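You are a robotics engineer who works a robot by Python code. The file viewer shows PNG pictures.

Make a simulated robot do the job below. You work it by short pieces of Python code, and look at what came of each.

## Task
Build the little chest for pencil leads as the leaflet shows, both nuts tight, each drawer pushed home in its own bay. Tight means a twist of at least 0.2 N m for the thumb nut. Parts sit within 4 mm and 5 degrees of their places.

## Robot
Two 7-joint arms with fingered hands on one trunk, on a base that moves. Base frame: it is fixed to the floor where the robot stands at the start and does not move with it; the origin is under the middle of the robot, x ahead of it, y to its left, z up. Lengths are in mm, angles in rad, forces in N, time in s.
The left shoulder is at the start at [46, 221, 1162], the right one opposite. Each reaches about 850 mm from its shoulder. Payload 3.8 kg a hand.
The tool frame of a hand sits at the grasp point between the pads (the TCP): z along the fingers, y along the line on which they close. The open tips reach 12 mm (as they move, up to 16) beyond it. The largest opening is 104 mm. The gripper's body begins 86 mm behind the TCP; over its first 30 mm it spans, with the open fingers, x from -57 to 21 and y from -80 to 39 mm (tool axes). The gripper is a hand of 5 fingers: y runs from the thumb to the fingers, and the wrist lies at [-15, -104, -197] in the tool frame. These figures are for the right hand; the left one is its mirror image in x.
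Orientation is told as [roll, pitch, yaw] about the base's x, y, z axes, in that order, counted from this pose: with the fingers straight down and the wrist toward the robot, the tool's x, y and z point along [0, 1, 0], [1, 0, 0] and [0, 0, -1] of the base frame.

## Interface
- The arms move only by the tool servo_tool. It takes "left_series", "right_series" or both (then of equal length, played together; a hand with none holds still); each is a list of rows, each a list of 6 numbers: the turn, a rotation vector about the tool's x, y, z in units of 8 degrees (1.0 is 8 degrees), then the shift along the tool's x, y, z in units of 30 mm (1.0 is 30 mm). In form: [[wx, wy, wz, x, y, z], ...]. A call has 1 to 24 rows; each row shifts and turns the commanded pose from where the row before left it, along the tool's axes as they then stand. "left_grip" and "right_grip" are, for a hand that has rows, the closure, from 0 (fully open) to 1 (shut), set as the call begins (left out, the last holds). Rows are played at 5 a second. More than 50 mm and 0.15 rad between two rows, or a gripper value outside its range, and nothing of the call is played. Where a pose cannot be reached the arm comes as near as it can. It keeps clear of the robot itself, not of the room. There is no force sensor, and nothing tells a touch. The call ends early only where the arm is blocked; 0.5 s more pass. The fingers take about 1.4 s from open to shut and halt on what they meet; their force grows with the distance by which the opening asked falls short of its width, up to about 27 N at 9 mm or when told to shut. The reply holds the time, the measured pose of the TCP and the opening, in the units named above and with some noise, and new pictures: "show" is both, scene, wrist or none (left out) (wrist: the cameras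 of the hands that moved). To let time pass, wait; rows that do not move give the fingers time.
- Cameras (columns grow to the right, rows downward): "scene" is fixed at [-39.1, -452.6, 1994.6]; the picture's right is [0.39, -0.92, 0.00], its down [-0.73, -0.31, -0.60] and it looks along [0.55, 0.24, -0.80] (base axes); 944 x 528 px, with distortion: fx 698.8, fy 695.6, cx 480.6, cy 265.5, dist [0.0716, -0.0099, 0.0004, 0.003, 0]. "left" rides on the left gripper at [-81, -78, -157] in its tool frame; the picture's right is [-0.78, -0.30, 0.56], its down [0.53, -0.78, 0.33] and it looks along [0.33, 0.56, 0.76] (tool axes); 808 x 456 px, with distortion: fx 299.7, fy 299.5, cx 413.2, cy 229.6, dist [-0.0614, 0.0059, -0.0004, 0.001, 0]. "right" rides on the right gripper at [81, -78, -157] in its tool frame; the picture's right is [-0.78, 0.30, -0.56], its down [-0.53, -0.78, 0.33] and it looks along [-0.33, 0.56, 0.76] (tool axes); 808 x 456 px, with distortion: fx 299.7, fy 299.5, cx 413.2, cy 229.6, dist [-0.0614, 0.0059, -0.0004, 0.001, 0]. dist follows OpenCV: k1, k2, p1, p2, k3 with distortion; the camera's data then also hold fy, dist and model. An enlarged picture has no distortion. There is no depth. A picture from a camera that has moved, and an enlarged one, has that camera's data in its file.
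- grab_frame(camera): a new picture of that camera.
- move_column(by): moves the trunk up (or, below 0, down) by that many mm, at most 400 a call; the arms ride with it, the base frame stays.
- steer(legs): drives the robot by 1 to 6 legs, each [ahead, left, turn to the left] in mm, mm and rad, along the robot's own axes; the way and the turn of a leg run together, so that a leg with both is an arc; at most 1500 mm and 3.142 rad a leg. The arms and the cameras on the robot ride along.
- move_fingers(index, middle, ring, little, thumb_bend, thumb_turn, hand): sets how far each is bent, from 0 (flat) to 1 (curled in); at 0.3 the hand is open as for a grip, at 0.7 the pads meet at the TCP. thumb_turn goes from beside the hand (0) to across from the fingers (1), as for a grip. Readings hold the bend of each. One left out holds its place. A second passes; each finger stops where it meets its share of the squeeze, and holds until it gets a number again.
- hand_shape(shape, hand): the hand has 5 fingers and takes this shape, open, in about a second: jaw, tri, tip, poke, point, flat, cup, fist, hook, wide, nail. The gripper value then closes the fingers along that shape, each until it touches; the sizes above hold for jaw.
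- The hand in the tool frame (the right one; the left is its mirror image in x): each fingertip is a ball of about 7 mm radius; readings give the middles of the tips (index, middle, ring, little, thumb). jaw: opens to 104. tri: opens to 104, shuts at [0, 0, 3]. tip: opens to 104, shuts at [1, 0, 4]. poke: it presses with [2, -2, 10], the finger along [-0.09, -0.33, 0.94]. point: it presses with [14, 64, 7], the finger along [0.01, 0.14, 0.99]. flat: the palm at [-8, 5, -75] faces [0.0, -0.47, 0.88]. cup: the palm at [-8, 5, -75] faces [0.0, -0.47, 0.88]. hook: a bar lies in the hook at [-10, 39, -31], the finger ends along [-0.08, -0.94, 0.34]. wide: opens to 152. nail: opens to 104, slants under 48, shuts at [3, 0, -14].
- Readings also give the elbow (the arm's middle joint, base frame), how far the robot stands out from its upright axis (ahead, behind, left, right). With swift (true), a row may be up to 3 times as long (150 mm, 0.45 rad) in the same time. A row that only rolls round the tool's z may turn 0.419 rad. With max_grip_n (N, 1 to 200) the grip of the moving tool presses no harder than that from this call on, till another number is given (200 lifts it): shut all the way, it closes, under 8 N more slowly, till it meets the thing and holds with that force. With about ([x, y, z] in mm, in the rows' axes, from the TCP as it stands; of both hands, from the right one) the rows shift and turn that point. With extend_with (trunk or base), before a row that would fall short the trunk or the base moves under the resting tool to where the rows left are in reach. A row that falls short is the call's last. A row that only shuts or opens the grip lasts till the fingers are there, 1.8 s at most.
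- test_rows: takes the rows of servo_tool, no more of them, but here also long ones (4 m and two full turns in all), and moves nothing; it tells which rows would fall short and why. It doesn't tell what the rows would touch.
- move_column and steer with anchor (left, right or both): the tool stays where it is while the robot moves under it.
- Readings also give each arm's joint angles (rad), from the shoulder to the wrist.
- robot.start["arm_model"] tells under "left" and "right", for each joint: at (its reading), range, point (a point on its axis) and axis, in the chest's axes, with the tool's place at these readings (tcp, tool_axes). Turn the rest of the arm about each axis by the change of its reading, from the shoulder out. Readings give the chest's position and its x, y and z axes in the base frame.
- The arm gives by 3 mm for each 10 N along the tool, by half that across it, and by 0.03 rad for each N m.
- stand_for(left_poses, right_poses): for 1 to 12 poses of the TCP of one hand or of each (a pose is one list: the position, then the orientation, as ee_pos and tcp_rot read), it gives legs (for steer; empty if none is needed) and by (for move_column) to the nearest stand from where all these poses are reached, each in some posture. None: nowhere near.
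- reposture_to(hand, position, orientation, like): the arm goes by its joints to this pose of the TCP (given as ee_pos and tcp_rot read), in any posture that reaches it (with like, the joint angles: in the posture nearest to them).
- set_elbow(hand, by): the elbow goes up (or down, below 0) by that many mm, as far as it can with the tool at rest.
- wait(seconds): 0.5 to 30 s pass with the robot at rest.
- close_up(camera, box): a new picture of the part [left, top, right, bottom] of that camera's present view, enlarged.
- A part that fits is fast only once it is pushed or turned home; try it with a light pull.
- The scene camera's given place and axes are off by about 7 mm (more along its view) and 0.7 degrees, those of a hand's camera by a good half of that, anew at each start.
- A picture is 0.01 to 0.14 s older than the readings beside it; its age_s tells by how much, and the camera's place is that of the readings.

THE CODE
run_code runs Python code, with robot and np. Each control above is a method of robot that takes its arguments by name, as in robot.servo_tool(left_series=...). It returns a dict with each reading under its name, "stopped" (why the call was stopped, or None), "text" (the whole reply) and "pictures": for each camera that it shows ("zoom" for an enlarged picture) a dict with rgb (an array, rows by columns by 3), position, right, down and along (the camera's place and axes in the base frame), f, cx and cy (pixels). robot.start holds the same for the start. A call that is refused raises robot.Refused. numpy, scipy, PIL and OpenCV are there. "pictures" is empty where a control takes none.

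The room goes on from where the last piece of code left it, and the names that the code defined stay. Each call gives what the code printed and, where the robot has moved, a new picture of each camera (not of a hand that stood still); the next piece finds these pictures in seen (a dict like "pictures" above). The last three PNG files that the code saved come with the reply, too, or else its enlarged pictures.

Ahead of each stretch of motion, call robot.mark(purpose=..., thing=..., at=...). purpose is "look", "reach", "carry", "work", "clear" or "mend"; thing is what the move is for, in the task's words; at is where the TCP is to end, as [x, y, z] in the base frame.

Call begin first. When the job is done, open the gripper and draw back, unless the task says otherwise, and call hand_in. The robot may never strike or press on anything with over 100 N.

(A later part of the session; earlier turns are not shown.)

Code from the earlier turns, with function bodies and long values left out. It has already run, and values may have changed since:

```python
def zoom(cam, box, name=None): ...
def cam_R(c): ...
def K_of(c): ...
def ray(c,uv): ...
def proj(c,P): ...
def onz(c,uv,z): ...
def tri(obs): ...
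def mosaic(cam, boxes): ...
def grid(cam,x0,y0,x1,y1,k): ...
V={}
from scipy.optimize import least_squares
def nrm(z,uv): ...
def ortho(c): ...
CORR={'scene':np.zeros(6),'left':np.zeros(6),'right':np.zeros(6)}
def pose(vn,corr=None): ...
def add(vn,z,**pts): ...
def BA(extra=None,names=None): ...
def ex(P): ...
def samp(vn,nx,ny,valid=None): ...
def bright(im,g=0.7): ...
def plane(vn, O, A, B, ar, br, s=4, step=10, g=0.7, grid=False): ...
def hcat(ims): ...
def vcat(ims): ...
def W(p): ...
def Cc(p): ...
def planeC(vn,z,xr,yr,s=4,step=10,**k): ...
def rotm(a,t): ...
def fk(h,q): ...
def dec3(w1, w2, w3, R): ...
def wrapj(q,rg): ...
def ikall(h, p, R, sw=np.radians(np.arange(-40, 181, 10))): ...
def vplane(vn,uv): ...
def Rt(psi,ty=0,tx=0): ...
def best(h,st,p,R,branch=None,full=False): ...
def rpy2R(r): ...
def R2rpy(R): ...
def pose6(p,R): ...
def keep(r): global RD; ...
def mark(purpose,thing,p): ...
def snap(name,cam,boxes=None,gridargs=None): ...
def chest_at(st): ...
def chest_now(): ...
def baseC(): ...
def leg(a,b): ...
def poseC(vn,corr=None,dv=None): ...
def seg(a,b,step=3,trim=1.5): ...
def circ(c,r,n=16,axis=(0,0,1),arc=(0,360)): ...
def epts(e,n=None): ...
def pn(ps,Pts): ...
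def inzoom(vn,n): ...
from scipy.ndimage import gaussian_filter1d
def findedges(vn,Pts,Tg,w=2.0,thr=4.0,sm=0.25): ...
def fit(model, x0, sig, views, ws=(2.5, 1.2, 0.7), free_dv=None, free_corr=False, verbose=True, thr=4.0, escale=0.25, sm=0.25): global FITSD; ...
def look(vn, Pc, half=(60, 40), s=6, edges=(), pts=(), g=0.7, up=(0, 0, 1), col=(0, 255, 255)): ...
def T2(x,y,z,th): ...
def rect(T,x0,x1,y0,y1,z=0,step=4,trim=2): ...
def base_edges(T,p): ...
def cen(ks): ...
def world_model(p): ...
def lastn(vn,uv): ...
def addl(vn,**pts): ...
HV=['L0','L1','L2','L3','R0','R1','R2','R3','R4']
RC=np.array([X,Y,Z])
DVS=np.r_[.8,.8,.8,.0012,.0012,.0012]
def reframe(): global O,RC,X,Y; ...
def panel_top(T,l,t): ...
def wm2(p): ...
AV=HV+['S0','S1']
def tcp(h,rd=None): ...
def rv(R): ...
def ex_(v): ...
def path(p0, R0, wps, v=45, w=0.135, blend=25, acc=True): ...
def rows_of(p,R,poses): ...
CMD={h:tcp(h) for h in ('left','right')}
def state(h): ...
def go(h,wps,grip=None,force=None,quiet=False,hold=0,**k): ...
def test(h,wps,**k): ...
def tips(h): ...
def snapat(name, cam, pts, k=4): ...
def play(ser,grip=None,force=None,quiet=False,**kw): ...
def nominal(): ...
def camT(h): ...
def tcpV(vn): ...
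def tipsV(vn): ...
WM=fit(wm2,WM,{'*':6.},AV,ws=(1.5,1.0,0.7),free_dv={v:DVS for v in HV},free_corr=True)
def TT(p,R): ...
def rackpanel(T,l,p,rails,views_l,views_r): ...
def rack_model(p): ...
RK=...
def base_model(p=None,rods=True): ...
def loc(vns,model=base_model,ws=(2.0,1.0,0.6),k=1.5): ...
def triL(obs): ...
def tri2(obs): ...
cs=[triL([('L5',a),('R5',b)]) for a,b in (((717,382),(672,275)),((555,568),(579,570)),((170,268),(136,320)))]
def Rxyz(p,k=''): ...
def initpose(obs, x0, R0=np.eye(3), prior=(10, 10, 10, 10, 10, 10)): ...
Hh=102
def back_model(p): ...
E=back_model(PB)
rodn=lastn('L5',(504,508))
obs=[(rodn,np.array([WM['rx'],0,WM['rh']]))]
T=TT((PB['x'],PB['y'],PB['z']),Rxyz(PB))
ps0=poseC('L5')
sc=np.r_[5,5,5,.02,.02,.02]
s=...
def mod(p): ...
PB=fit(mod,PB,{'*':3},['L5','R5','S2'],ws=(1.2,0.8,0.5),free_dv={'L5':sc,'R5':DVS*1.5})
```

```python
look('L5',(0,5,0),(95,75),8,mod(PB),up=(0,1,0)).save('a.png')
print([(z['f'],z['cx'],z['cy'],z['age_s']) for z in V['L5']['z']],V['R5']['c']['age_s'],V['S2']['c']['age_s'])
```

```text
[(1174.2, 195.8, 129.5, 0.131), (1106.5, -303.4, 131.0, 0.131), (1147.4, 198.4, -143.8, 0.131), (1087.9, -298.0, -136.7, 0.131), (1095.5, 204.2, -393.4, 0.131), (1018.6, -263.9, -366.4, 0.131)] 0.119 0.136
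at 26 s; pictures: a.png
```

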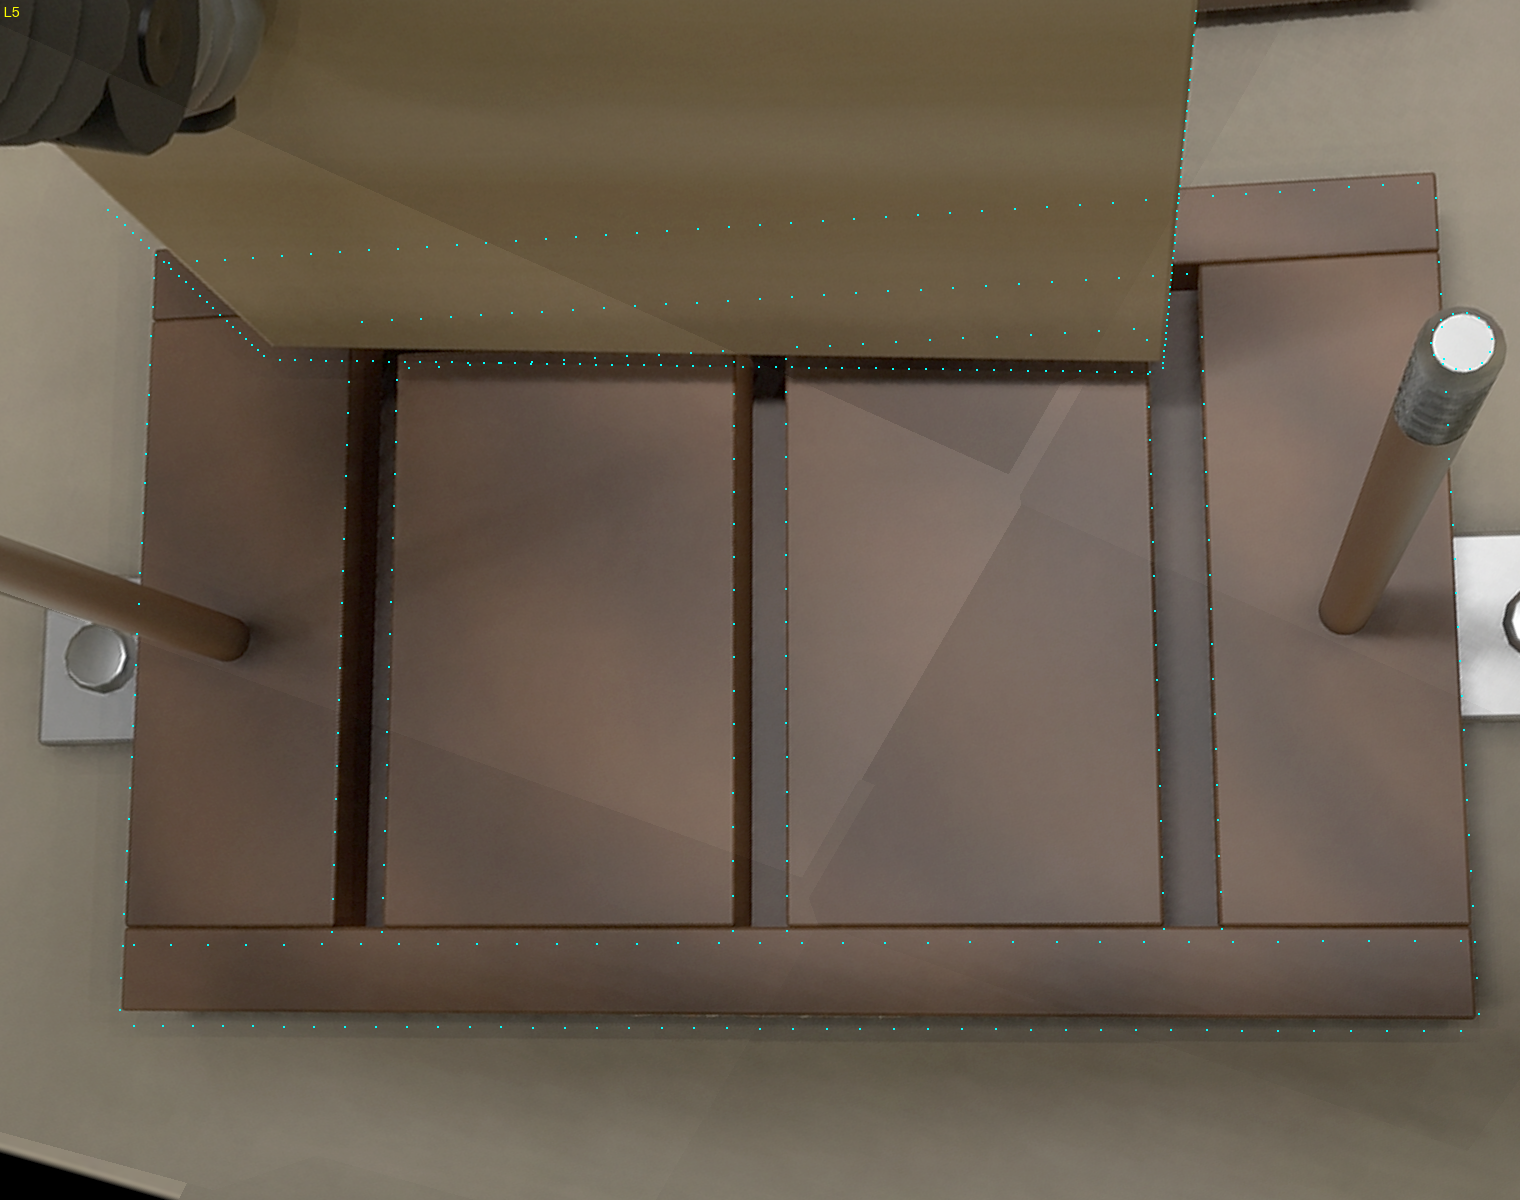

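```python
def coarse(vn,E,w=5.):
    pp=[epts(e) for e,vs in E if vs is None or vn in vs]; Pts=np.concatenate([p[0] for p in pp]);Tg=np.concatenate([p[1] for p in pp])
    ps=poseC(vn); n,dep=pn(ps,Pts); ok=inzoom(vn,n)&(dep>20); Pts,Tg,n,dep=Pts[ok],Tg[ok],n[ok],dep[ok]
    n2,_=pn(ps,Pts+Tg*0.5); t=n2-n; t/=np.linalg.norm(t,axis=1,keepdims=True)+1e-12; nr=np.c_[-t[:,1],t[:,0]]
    s=np.arange(-w*1.5,w*1.5+.01,0.1); prof=0
    for k in (-0.5,0,0.5):
        g=n[:,None,:]+(s[None,:,None]*nr[:,None,:]+k*t[:,None,:])/dep[:,None,None]; prof=prof+samp(vn,g[...,0],g[...,1]).astype(float)/3
    gr=np.sqrt(np.linalg.norm(gaussian_filter1d(prof,3,axis=1,order=1),axis=2)/0.1); gr=gaussian_filter1d(gr,2,axis=1)
    a=np.arange(-w,w+.01,0.2); A,B=np.meshgrid(a,a); sh=np.c_[A.ravel(),B.ravel()]
    idx=np.clip(np.round((sh@nr.T-s[0])/0.1).astype(int),0,len(s)-1); sc=gr[np.arange(len(n))[None],idx].mean(1)
    b=sh[sc.argmax()]; return b[0]*ps[1][0]+b[1]*ps[1][1]
def loc(vns,model=base_model,ws=(1.0,0.6),k=1.5,w=4.):
    for v in vns:
        V[v]['dv']=np.zeros(6); d=coarse(v,model(),w); V[v]['dv'][:3]=-d@RC
    fit(lambda p:model(),{'_':0},{},vns,ws=ws,free_dv={v:DVS*k for v in vns})
    for v in vns: print(v,'dv',V[v]['dv'][:3],V[v]['dv'][3:]*1000,'tcp',tcpV(v)[0])
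loc(['L5'],k=3)
PB=fit(mod,PB,{'*':3},['L5','R5','S2'],ws=(1.0,0.6),free_dv={'L5':DVS*3,'R5':DVS*1.5}); print(PB); print(V['L5']['dv'][:3],V['L5']['dv'][3:]*1000,tcpV('L5')[0])
def glob(p):
    E=[(e,AV+['L5','R5']) if i<len(base_model()) else (e,AV) for i,(e,_) in enumerate(wm2(p))]
    E+=[(e,['L2','L3','L4','R2','R4','S0']) for e,_ in rack_model(p)]
    return E
G=fit(glob,{**WM,**RK},{'*':4.},AV+['L4','L5','R5'],ws=(0.7,),free_dv={v:DVS for v in HV+['L4','L5','R5']},free_corr=True)
print({k:round(FITSD[k],2) for k in ('bx','by','bz','bt','rx')}); print(G)
for k in CORR: print(k,CORR[k][:3],np.degrees(CORR[k][3:]))
for vn in HV+['L4','L5','R5']: print(vn,V[vn]['dv'][:3],V[vn]['dv'][3:]*1000)
```

```text
{'L5': (249, 0.13)}
L5 dv [-0.05  0.55  1.24] [ 0.21 -0.95 -1.88] tcp [-27.86  44.73 112.09]
{'L5': (341, 0.14), 'R5': (488, 0.1), 'S2': (401, 0.05)}
{'x': -4.26, 'y': 34.31, 'z': 13.12, 'rx': -3.79, 'ry': 2.62, 'rz': -3.09, 'H': 106.01}
[0.11 0.39 1.62] [ 0.84 -0.82 -2.36] [-27.68  44.72 112.53]
{'L0': (664, 0.06), 'L1': (750, 0.08), 'L2': (1232, 0.07), 'L3': (1144, 0.08), 'R0': (788, 0.1), 'R1': (789, 0.11), 'R2': (1074, 0.09), 'R3': (662, 0.1), 'R4': (1235, 0.09), 'S0': (1277, 0.05), 'S1': (510, 0.04), 'L4': (515, 0.12), 'L5': (250, 0.15), 'R5': (291, 0.12)}
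{'bx': np.float64(0.37), 'by': np.float64(0.38), 'bz': np.float64(1.39), 'bt': np.float64(0.09), 'rx': np.float64(0.12)}
{'bx': 0.08, 'by': -0.13, 'bz': -0.26, 'bt': -0.01, 'hw': 83.74, 'yf': -47.67, 'yb': 53.99, 'gw': 6.69, 'gx': 51.95, 'gy': 37.45, 'rx': 70.94, 'rh': 121.22, 'rr': 1.97, 'lx': 38.36, 'ly': 164.64, 'lz': -4.25, 'lt': 0.47, 'lw': 45.76, 'lw2': 45.83, 'll': 82.88, 'lhr': 3.84, 'Yx': 235.91, 'Yy': -12.57, 'Yt': -1.62, 'Gx': 150.06, 'Gy': 197.88, 'Gt': -8.21, 'Ox': 257.19, 'Oy': 212.92, 'Ot': -64.14, 'dz': 4.92, 'dw': 22.07, 'dl': 37.12, 's1x': -241.26, 's1y': 111.44, 's1t': -4.39, 's2x': -165.52, 's2y': 105.62, 's2t': -4.43, 's3x': -247.79, 's3y': 25.77, 's3t': -4.41, 's4x': -171.97, 's4y': 22.59, 's4t': -4.43, 'sz': 0.91, 'sw': 22.46, 'sl': 36.92, 'Bx': -207.17, 'By': 264.81, 'Bt': -3.04, 'Bl': 0.3, 'Dx': -92.47, 'Dy': 258.67, 'Dt': -3.03, 'Dl': 0.14, 'Ax': -215.02, 'Ay': 213.2, 'At': -3.03, 'Al': 0.17, 'Cx': -105.29, 'Cy': 207.3, 'Ct': -3.0, 'Cl': 0.11, 'top': 94.6, 't': 3.05, 'lb': 55.01, 'ls': 36.97, 'r1': -34.73, 'r2': -66.86, 'rw': 3.29, 'rt': 0.65}
scene [ 0.05 -0.01  7.75] [-0.33  0.44  0.05]
left [ 0.16  3.33 -5.67] [ 0.14 -0.08 -0.16]
right [-0.47 -5.21  2.49] [-0.2  -0.16 -0.06]
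L0 [0.38 1.01 0.12] [ 0.66 -0.42  0.29]
L1 [-0.59  0.93 -0.67] [-0.21  0.72 -0.31]
L2 [ 1.37 -0.28  0.51] [-0.16 -1.31  0.94]
L3 [-0.05 -0.1  -0.85] [0.13 0.79 0.46]
R0 [ 0.94 -0.74  0.19] [-0.33  0.07  1.1 ]
R1 [-0.68 -0.41 -1.06] [-0.34  0.19  2.32]
R2 [-0.64 -0.16  0.71] [ 1.73 -0.09 -5.41]
R3 [-0.92 -0.71  0.21] [-0.75 -0.14  1.09]
R4 [ 0.04  0.85 -0.16] [-0.32 -0.78  0.46]
L4 [-0.01 -0.78  0.49] [ 0.19  0.15 -0.67]
L5 [0.44 0.54 0.47] [ 0.32 -0.22 -0.59]
R5 [-0.33 -0.26  0.18] [-0.06 -0.21  0.41]
at 26 s; pictures: none, as the robot has not moved
```

```python
look('L5',(0,15,20),(105,85),7,mod(PB),up=(0,1,0)).save('a.png')
print(V['L5']['c']['position'],[z['position'] for z in V['L5']['z']][:2],V['L5']['c']['along'],V['L5']['z'][0]['along'])
```

```text
[ 721.5 -239.4 1088.3] [array([ 721.5, -239.4, 1088.3]), array([ 721.5, -239.4, 1088.3])] [-0.29  0.58 -0.76] [-0.29  0.58 -0.76]
at 26 s; pictures: a.png
```

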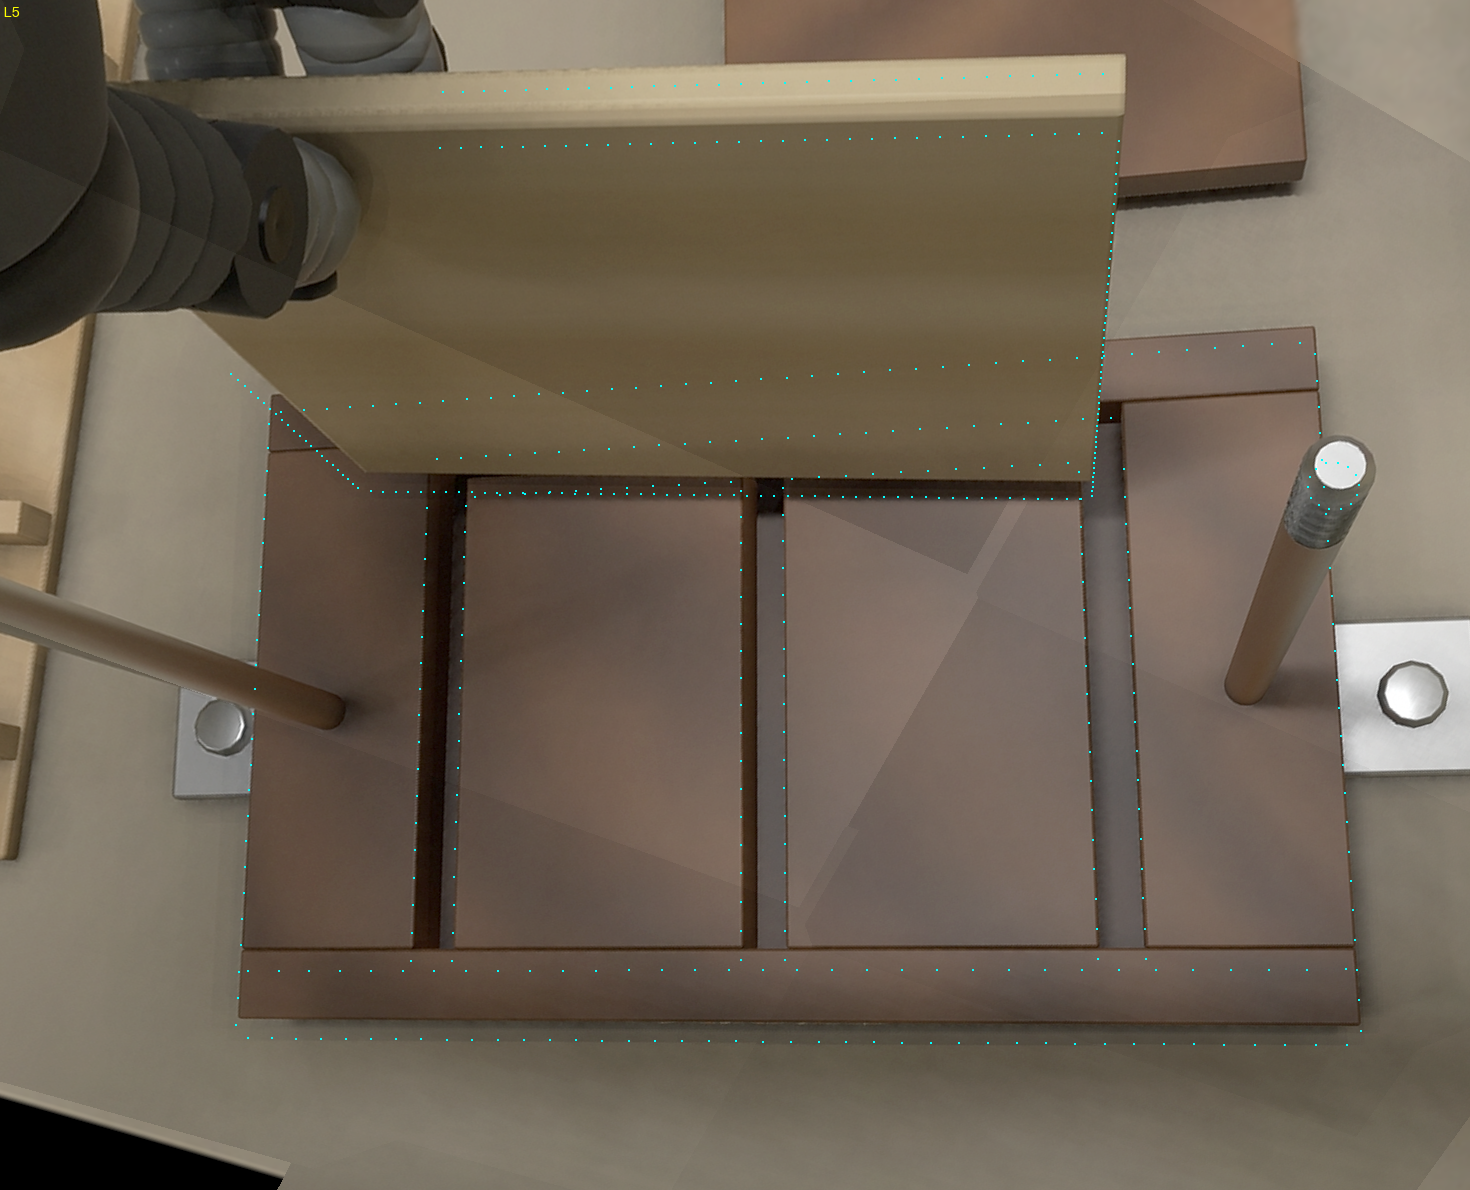

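```python
V['L5']['dv']=np.zeros(6); print(coarse('L5',base_model(),5.),coarse('L5',back_model(PB),5.))
V['L5']['dv']=np.r_[np.array([0,-2.4,1])@RC,0,0,0]
PB=fit(mod,PB,{'*':3},['L5','R5','S2'],ws=(1.0,0.6),free_dv={'L5':DVS*3,'R5':DVS*1.5}); print(PB); print(V['L5']['dv'][:3],V['L5']['dv'][3:]*1000,tcpV('L5')[0])
look('L5',(0,15,20),(105,85),5,mod(PB),up=(0,1,0)).save('a.png')
```

```text
[-0.04  0.79  0.61] [-0.15  0.64  0.54]
{'L5': (478, 0.12), 'R5': (483, 0.1), 'S2': (405, 0.05)}
{'x': -4.13, 'y': 34.33, 'z': 12.95, 'rx': -3.7, 'ry': 2.51, 'rz': -3.16, 'H': 106.13}
[-0.72 -0.64  1.44] [-6.23 -3.76  0.86] [-28.14  42.3  111.54]
at 26 s; pictures: a.png
```

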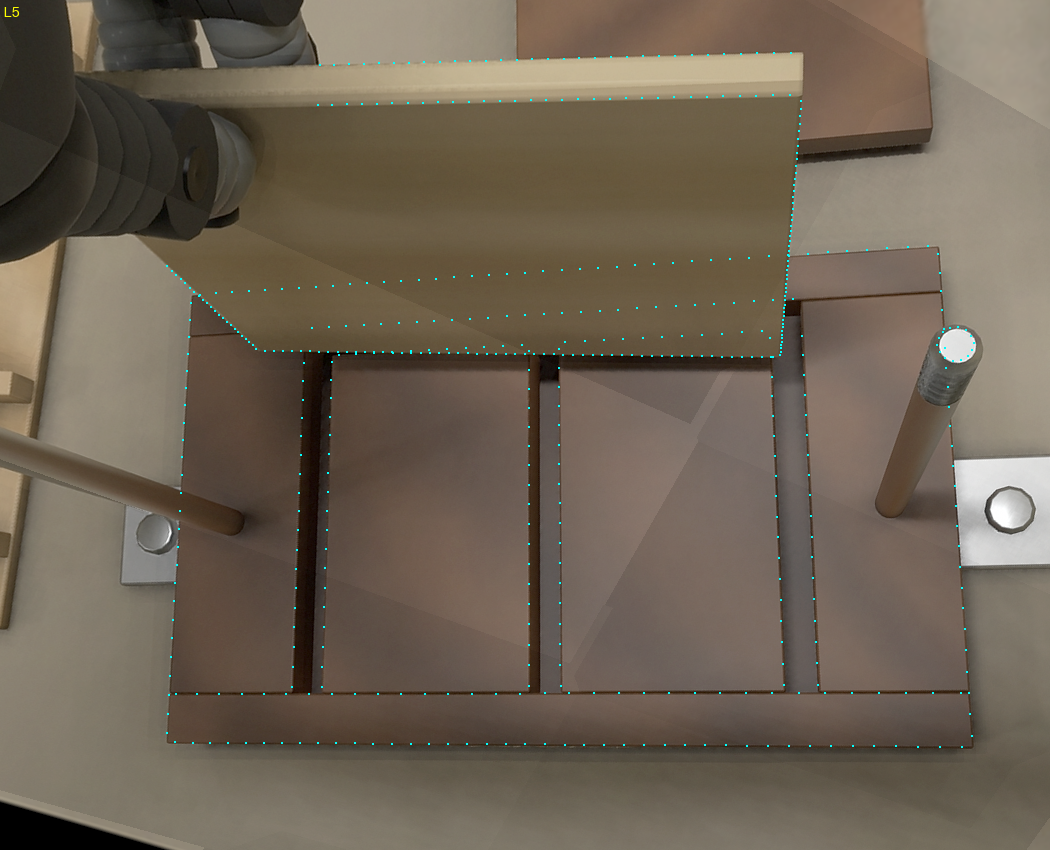

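```python
r=keep(robot.wait(seconds=1.0)); state('left'); print(tips('left'))
BP=[(-85,55,0),(85,55,0),(-85,-48,0),(85,-48,0),(-55,41,120),(55,41,120)]
snapat('L6','left',BP); snapat('S3','scene',[(-85,55,0),(55,41,120),(-55,41,120),(-55,-20,0)],6)
V['L6']['dv']=V['L5']['dv'].copy()
print(V['L6']['c']['position']-V['L5']['c']['position'],rv(ortho(V['L6']['c']).T@ortho(V['L5']['c']))*1000)
a=V['L5']['z'][2];b=V['L6']['z'][2]; print(a['f'],a['cx'],a['cy'],b['f'],b['cx'],b['cy'])
hcat([look('L6',(0,15,20),(105,85),4,mod(PB),up=(0,1,0)),look('S3',(0,20,50),(70,85),4,mod(PB))]).save('a.png')
```

```text
left t 26.8 p [-28.05  44.85 112.27] err [-0.05  1.35  0.27] rot err(deg) [ 0.17 -0.11  0.07] w 1.0 elb [-358. -132.  262.] q [ 0.69  0.08 -1.14  1.59  0.01 -1.65  1.31] chz 1304.0
[[ -9.    5.4   5.6]
 [  9.    7.1   3.2]
 [ 24.5  -4.1 -66.3]
 [ 37.3  -5.9 -71.5]
 [ -0.7 -10.5   1.8]]
[0.1 0.  0.2] [0.05 0.04 0.04]
1147.4 198.4 -143.8 1147.4 198.4 -143.8
at 27 s; pictures: scene, a.png
```

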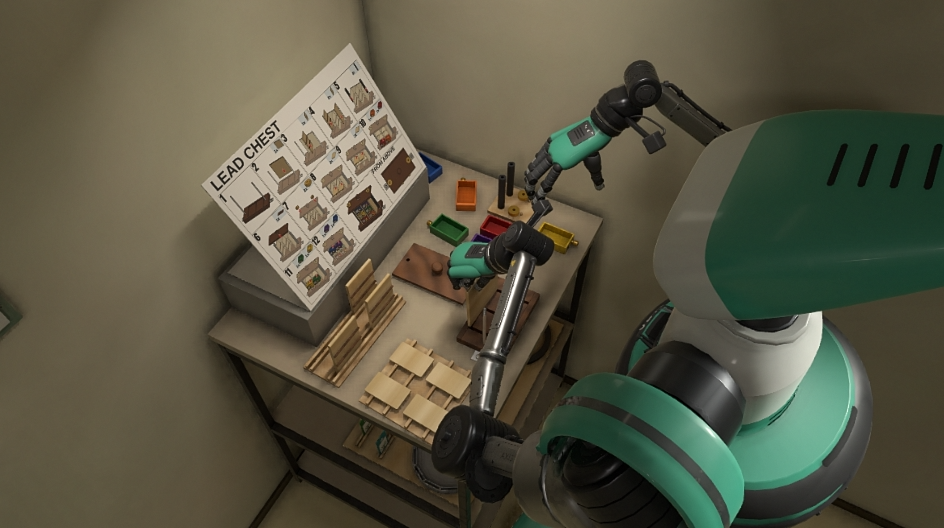

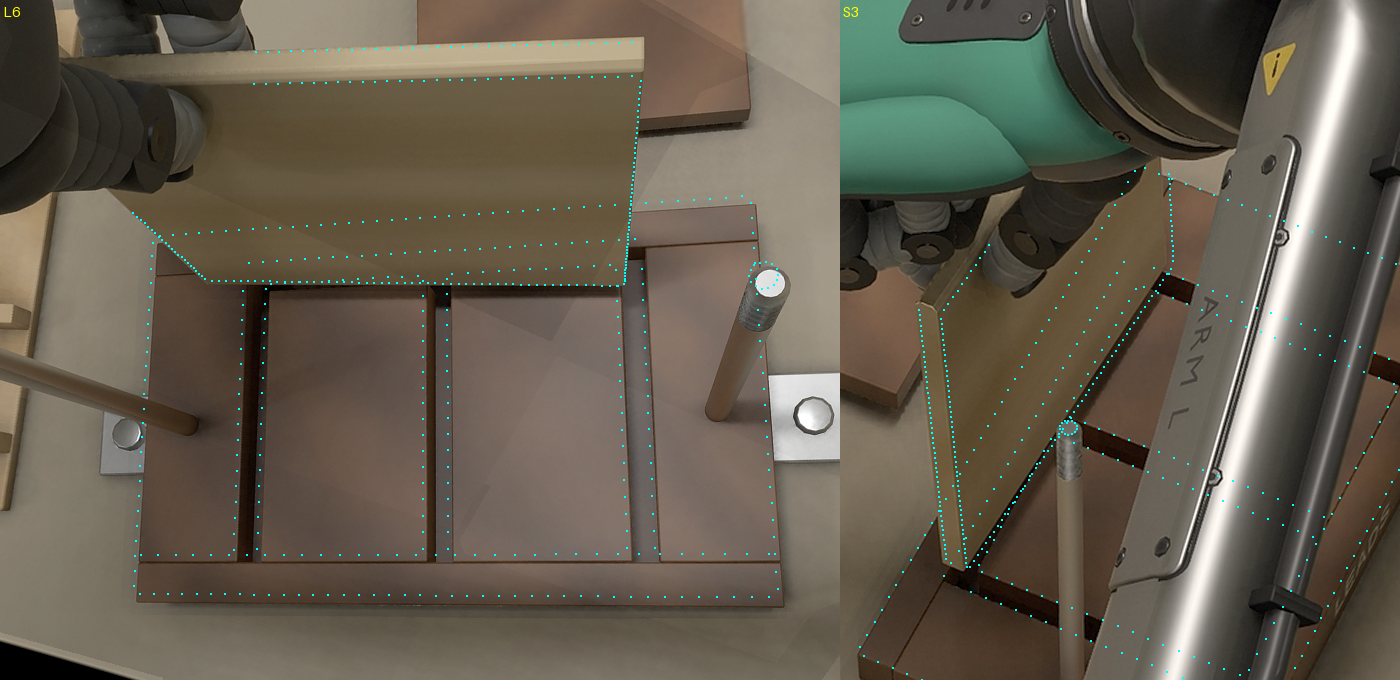

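```python
for k in WM: WM[k]=G[k]
for k in RK: RK[k]=G[k]
reframe()
snapat('R6','right',BP)
loc(['L6','R6'],k=2)
V['S3']['dv']=np.zeros(6); loc(['S3'],k=0.3,w=1)
PB['y']+=1.5
PB=fit(mod,PB,{'*':3},['L6','R6','S3'],ws=(1.5,1.0,0.6),free_dv={'L6':DVS*2,'R6':DVS*2}); print(PB); print(V['L6']['dv'][:3],V['L6']['dv'][3:]*1000,tcpV('L6')[0],tcp('left')[0])
hcat([look('L6',(0,15,20),(105,85),4,mod(PB),up=(0,1,0)),look('S3',(0,20,50),(70,85),4,mod(PB))]).save('a.png')
```

```text
{'L6': (285, 0.13), 'R6': (307, 0.12)}
L6 dv [-0.62 -0.38  0.6 ] [ 0.23 -0.19  0.19] tcp [-28.63  43.73 111.98]
R6 dv [-0.71 -0.19  0.31] [ 0.01 -1.02  0.78] tcp [119.52 -60.41 271.94]
{'S3': (215, 0.12)}
Traceback (most recent call last):
  File "code47", line 7, in <module>
    V['S3']['dv']=np.zeros(6); loc(['S3'],k=0.3,w=1)
                               ~~~^^^^^^^^^^^^^^^^^^
  File "code43", line 17, in loc
    for v in vns: print(v,'dv',V[v]['dv'][:3],V[v]['dv'][3:]*1000,'tcp',tcpV(v)[0])
                                                                        ~~~~^^^
  File "code32", line 39, in tcpV
    p,R=poseC(vn); pc,Rc=camT(V[vn]['cam']); Rt_=R.T@Rc; return p-Rt_@pc,Rt_
                         ~~~~^^^^^^^^^^^^^^
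  File "code32", line 36, in camT
    p,R=NOM[h]; d=CORR[h]; return p+d[:3]@R, ex_(d[3:]).T@R
        ~~~^^^
KeyError: 'scene'
at 27 s; pictures: 202_zoom.png, 203_zoom.png
```

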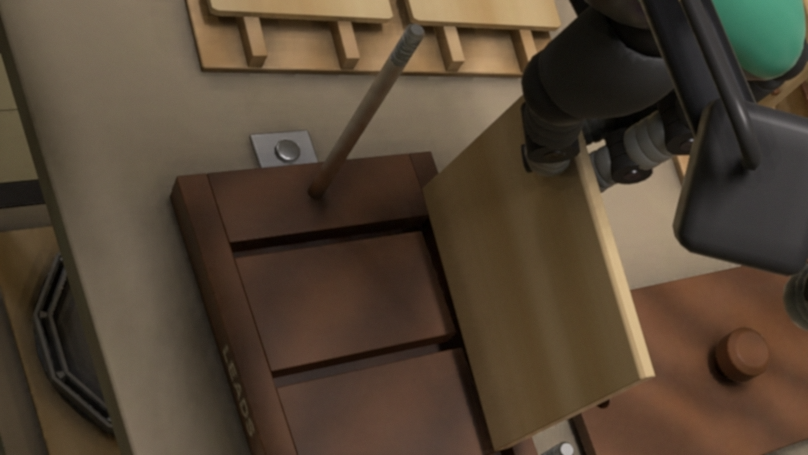

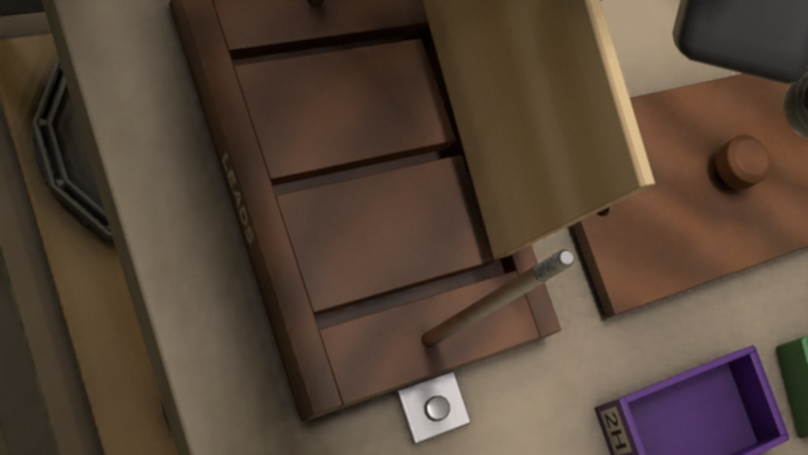

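```python
def loc(vns,model=base_model,ws=(1.0,0.6),k=1.5,w=3.):
    for v in vns:
        V[v]['dv']=np.zeros(6); d=coarse(v,model(),w); V[v]['dv'][:3]=-d@RC
    fit(lambda p:model(),{'_':0},{},vns,ws=ws,free_dv={v:DVS*k for v in vns})
    for v in vns: print(v,'dv',V[v]['dv'][:3],V[v]['dv'][3:]*1000,'tcp',tcpV(v)[0] if v[0]!='S' else '')
V['S3']['dv']=np.zeros(6)
PB['y']+=1.5
PB=fit(mod,PB,{'*':3},['L6','R6','S3'],ws=(1.5,1.0,0.6),free_dv={'L6':DVS*2,'R6':DVS*2}); print(PB); print(V['L6']['dv'][:3],V['L6']['dv'][3:]*1000,tcpV('L6')[0],tcp('left')[0])
hcat([look('L6',(0,15,20),(105,85),4,mod(PB),up=(0,1,0)),look('S3',(0,20,50),(70,85),4,mod(PB))]).save('a.png')
```

```text
{'L6': (472, 0.05), 'R6': (494, 0.12), 'S3': (398, 0.05)}
{'x': -4.97, 'y': 35.82, 'z': 13.22, 'rx': -3.78, 'ry': 2.9, 'rz': -2.55, 'H': 106.25}
[-0.55 -0.37  0.77] [-0.09 -0.18  0.28] [-28.57  43.69 112.12] [-28.14  44.97 112.53]
at 27 s; pictures: a.png
```

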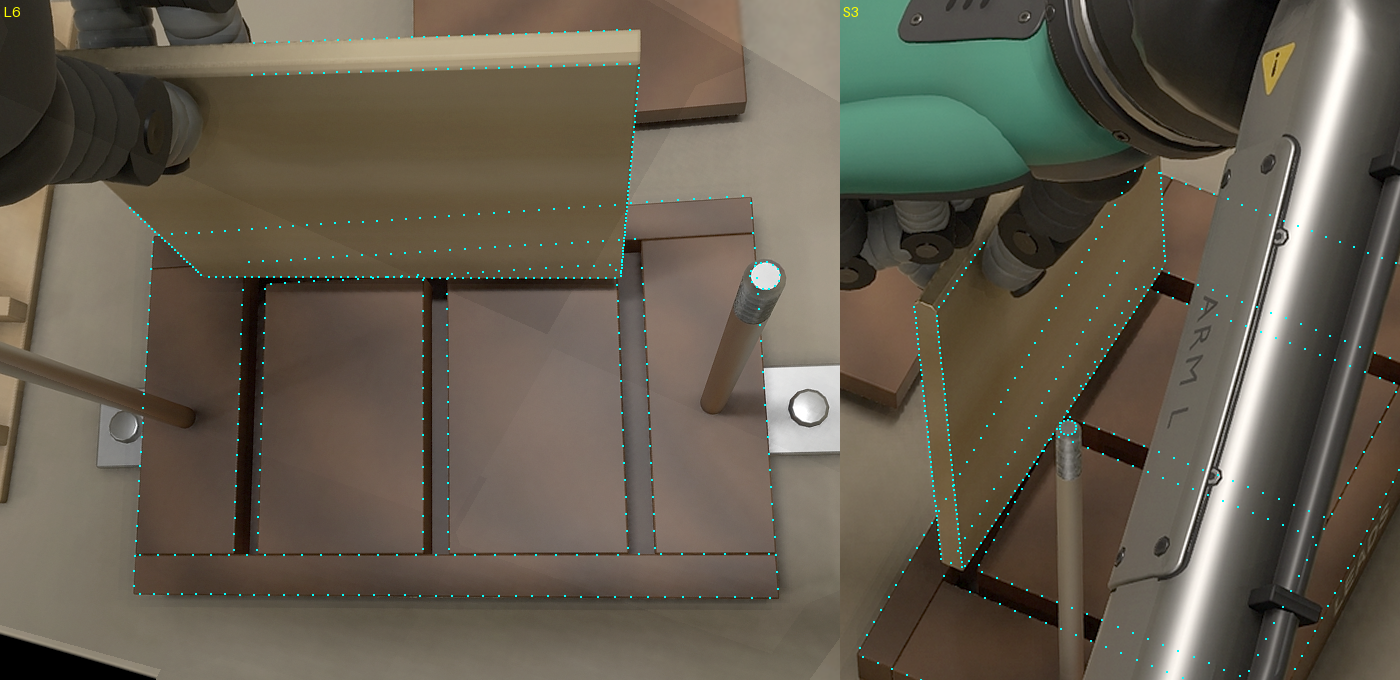

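```python
def oP(p): return np.array([p['x'],p['y'],p['z']],float),Rxyz(p)
HOLD={}
def hold_set(h,p,R):
    # the held thing's pose relative to the commanded tool pose
    c,Rc=CMD[h]; HOLD[h]=(Rc.T@(np.array(p,float)-c),Rc.T@R)
def obj_now(h):
    c,Rc=CMD[h]; return c+Rc@HOLD[h][0],Rc@HOLD[h][1]
def at(h,p,R=np.eye(3),v=None):
    Rc=R@HOLD[h][1].T; c=np.array(p,float)-Rc@HOLD[h][0]
    return (c,Rc) if v is None else (c,Rc,v)
def oD(h,extra={}):
    p,R=obj_now(h); d=dict(zip(('x','y','z','rx','ry','rz'),np.r_[p,np.degrees(rv(R))])); d.update(extra); return d
def Rd(rx=0,ry=0,rz=0): return ex_(np.radians([rx,ry,rz]))
hold_set('left',*oP(PB))
r=go('left',[at('left',(-0.5,40.8,4.2),Rd(ry=1.0),8)],hold=3)
N=[7]
def measure(model,x0,cams,pts,sig={'*':2},ws=(1.2,0.8,0.5),static=base_model,spts=None,co=True):
    n=N[0];N[0]+=1; vs=[]
    for c in cams:
        vn=c[0].upper()+str(n); snapat(vn,c,(spts or pts) if c=='scene' else pts,6 if c=='scene' else 4); vs.append(vn)
    hv=[v for v in vs if v[0]!='S']
    loc(hv,static)
    x0=dict(x0)
    if co:
        d=coarse(hv[0],model(x0),2.5); 
        for k,a in zip('xyz',d): x0[k]+=a
    f=lambda p:model(p)+static()
    x=fit(f,x0,sig,vs,ws=ws,free_dv={v:DVS*1.5 for v in hv}); print(x,{k:round(float(v),2) for k,v in FITSD.items()})
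    return x,vs
PB,vs=measure(back_model,oD('left',{'H':106.2}),['left','right','scene'],BP,{'*':2,'H':.2},spts=[(-85,55,0),(55,41,110),(-55,41,110),(-55,-20,0)])
hcat([look(vs[0],(0,30,20),(80,70),5,mod(PB),up=(0,1,0)),look(vs[2],(0,35,40),(55,70),5,mod(PB))]).save('a.png')
```

```text
left t 28.0 p [-27.89  42.98 104.03] err [-0.92  2.13  1.62] rot err(deg) [ 0.02  0.15 -0.08] w 1.0 elb [-363. -138.  253.] q [ 0.66  0.09 -1.18  1.6  -0.08 -1.62  1.39] chz 1304.0
{'L7': (306, 0.12), 'R7': (310, 0.12)}
L7 dv [-1.38 -1.92 -0.03] [0.07 0.24 0.41] tcp [-27.08  41.57 102.61]
R7 dv [-0.52 -0.04  0.12] [-0.02 -0.63  0.81] tcp [119.54 -60.27 271.73]
{'L7': (493, 0.08), 'R7': (494, 0.08), 'S7': (393, 0.06)}
{'x': -0.35, 'y': 40.61, 'z': 3.99, 'rx': -0.45, 'ry': 1.24, 'rz': -0.21, 'H': 106.22} {'x': 0.14, 'y': 0.11, 'z': 0.3, 'rx': 0.08, 'ry': 0.13, 'rz': 0.1, 'H': 0.19}
at 28 s; pictures: scene, left, a.png
```

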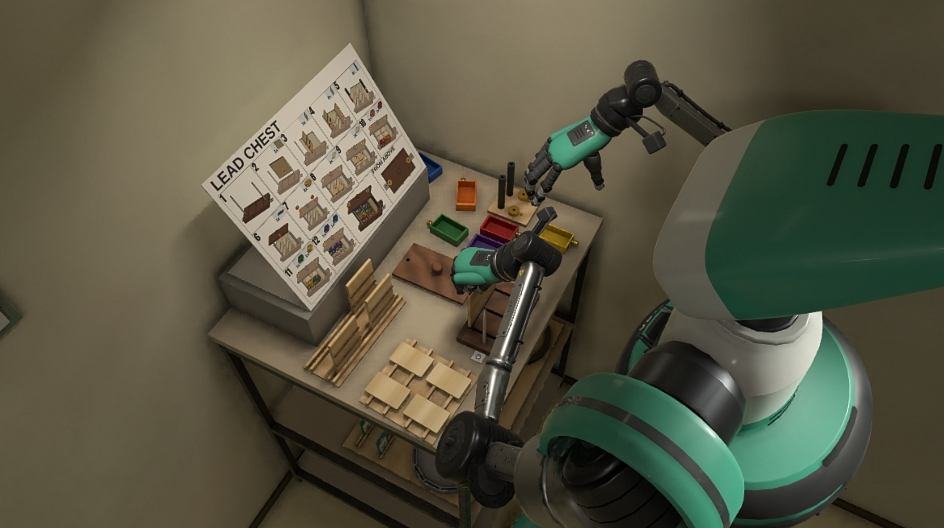

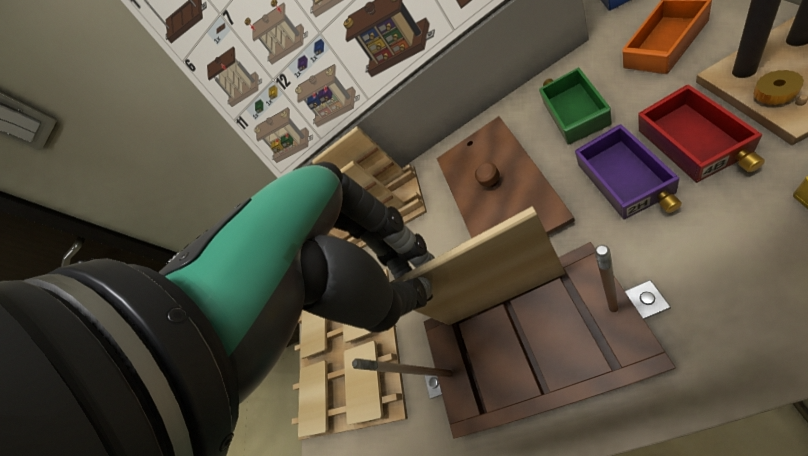

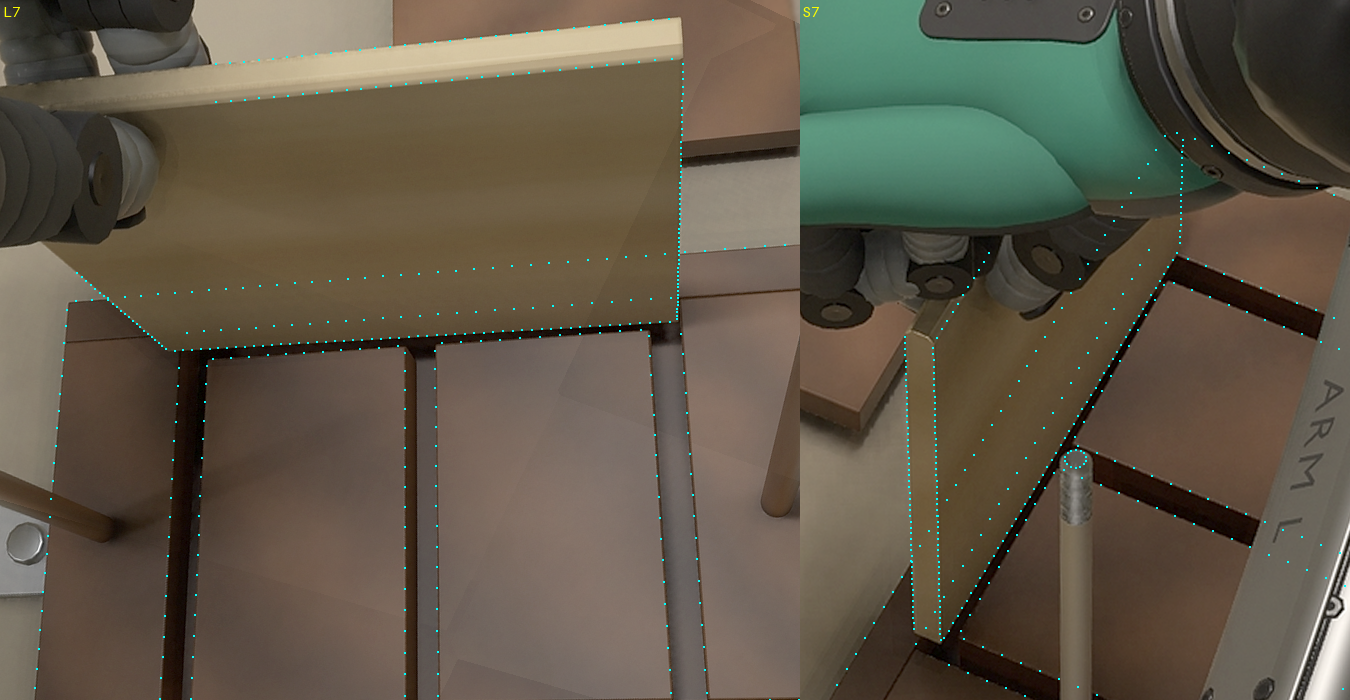

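```python
hold_set('left',*oP(PB))
r=go('left',[at('left',(-0.3,40.8,0.3),Rd(ry=1.2),2.5),at('left',(0.25,40.8,-0.6),Rd(ry=1.0),2),at('left',(0.1,40.8,-3),Rd(ry=0.2),2.5),at('left',(0,40.8,-9),Rd(),3)],blend=0,hold=2)
PB2,vs=measure(back_model,oD('left',{'H':106.2}),['left','scene'],BP,{'*':2,'H':.1},spts=[(-85,55,0),(55,41,110),(-55,41,110),(-55,-20,0)])
hcat([look(vs[0],(0,30,20),(80,70),5,mod(PB2),up=(0,1,0)),look(vs[1],(0,35,40),(55,70),5,mod(PB2))]).save('a.png')
```

```text
left t 29.7 p [-28.4   41.84  88.83] err [0.34 1.67 0.01] rot err(deg) [-0.19 -0.03  0.12] w 0.9 elb [-369. -142.  249.] q [ 0.63  0.1  -1.18  1.6  -0.1  -1.58  1.42] chz 1304.0
{'L8': (290, 0.15)}
L8 dv [-0.21 -0.85  1.12] [ 0.02 -0.63  0.12] tcp [-29.04  40.15  88.88]
{'L8': (454, 0.1), 'S8': (346, 0.06)}
{'x': -0.11, 'y': 40.84, 'z': -9.12, 'rx': 0.37, 'ry': -0.09, 'rz': 0.29, 'H': 106.2} {'x': 0.19, 'y': 0.16, 'z': 0.5, 'rx': 0.12, 'ry': 0.18, 'rz': 0.15, 'H': 0.1}
at 30 s; pictures: scene, left, a.png
```

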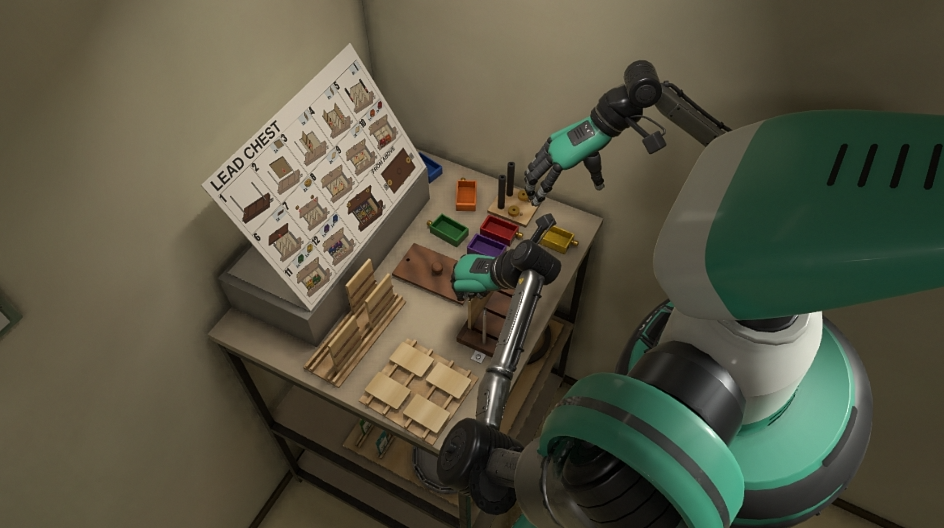

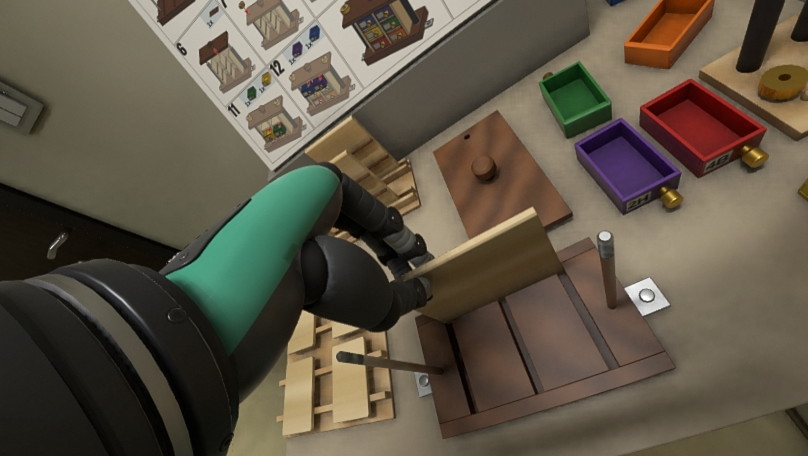

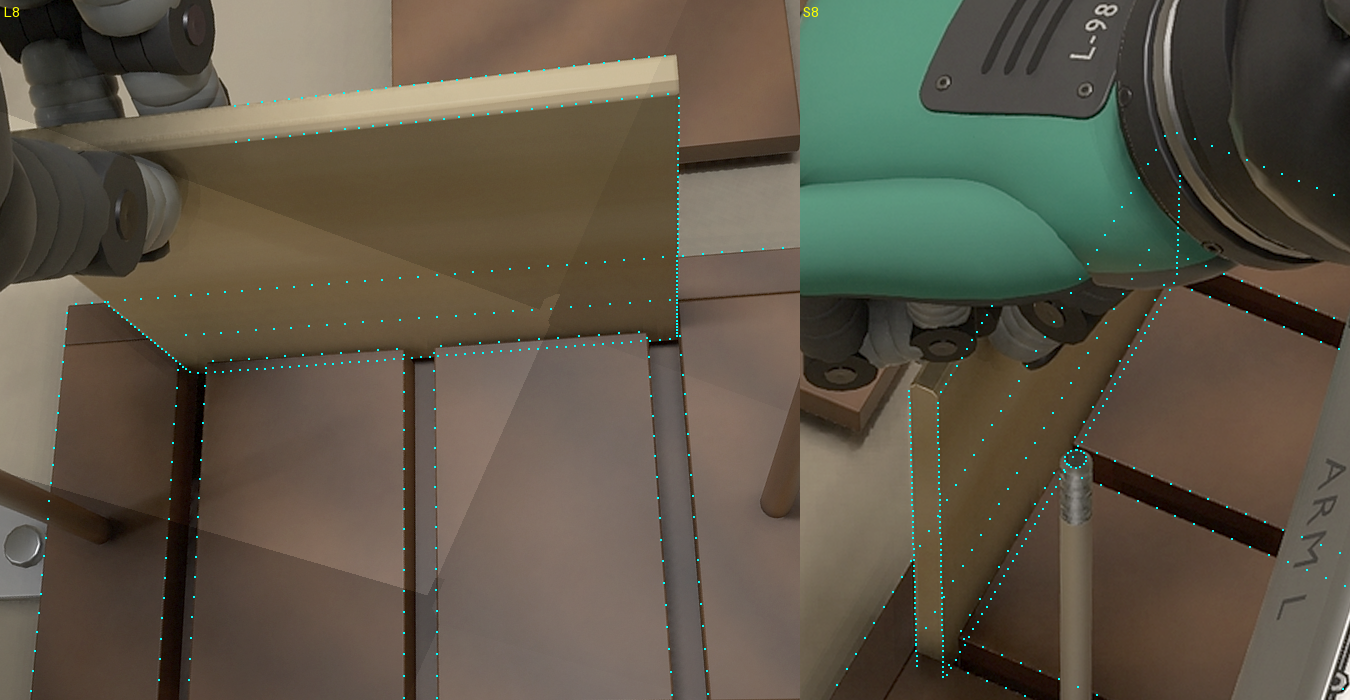

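```python
mark('work','back panel',at('left',(0,40.8,-11.8))[0])
r=go('left',[at('left',(0,40.8,-11.8),Rd(),3)],hold=1)
p_,R_=CMD['left']
mark('clear','back panel',p_+[0,0,45])
r=go('left',[(None,None)],grip=0.82,quiet=True)
mark('reach','divider',(-92.4,259.5,87))
r=go('left',[(p_+[0,0,50],R_,25),((-80,235,140),Rt(87)),((-92.4,259.5,116),Rt(87),25)],hold=2)
print(tips('left'))
def rack_static(keys):
    E=rack_model(RK); idx={'B':range(0,4),'D':range(4,12),'A':range(12,20),'C':range(20,28)}
    return [E[i] for k in keys for i in idx[k]]
snapat('L9','left',[(-135,262,95),(-50,258,95),(-145,205,95),(-60,200,95),(-92,265,130),(-130,250,20)])
loc(['L9'],lambda:rack_static('DC'))
snapat('S9','scene',[(-85,55,0),(55,41,110),(-55,41,110),(-55,-20,0)],6)
a=poseC('L9')[0]
hcat([look('L9',(-92,250,95),(60,55),6,rack_static('DC')+[circ(x,7,40,axis=x-a) for x in tipsV('L9')[[0,1,4]]]),look('S9',(0,35,40),(55,66),5,mod(PB2))]).save('a.png')
```

```text
left t 30.2 p [-30.05  41.12  86.53] err [-1.31  0.95  0.51] rot err(deg) [-0.19 -0.03  0.12] w 0.4 elb [-369. -146.  245.] q [ 0.63  0.1  -1.18  1.59 -0.1  -1.58  1.43] chz 1304.0
left t 34.6 p [-93.08 261.2  116.13] err [-0.68  1.7   0.13] rot err(deg) [-0.12 -0.17  0.28] w 18.6 elb [-348.  -76.  328.] q [ 0.98  0.06 -0.93  0.92  0.26 -1.16  0.9 ] chz 1302.8
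[[ -9.4  17.5   4.3]
 [  9.1  16.6   4.3]
 [ 25.   -7.1 -54.3]
 [ 36.1  -9.4 -62.4]
 [  0.6 -17.6   2.1]]
{'L9': (241, 0.16)}
L9 dv [-0.99 -0.15  0.04] [0.01 0.28 0.48] tcp [-95.61 259.93 115.45]
at 35 s; pictures: scene, left, a.png
```

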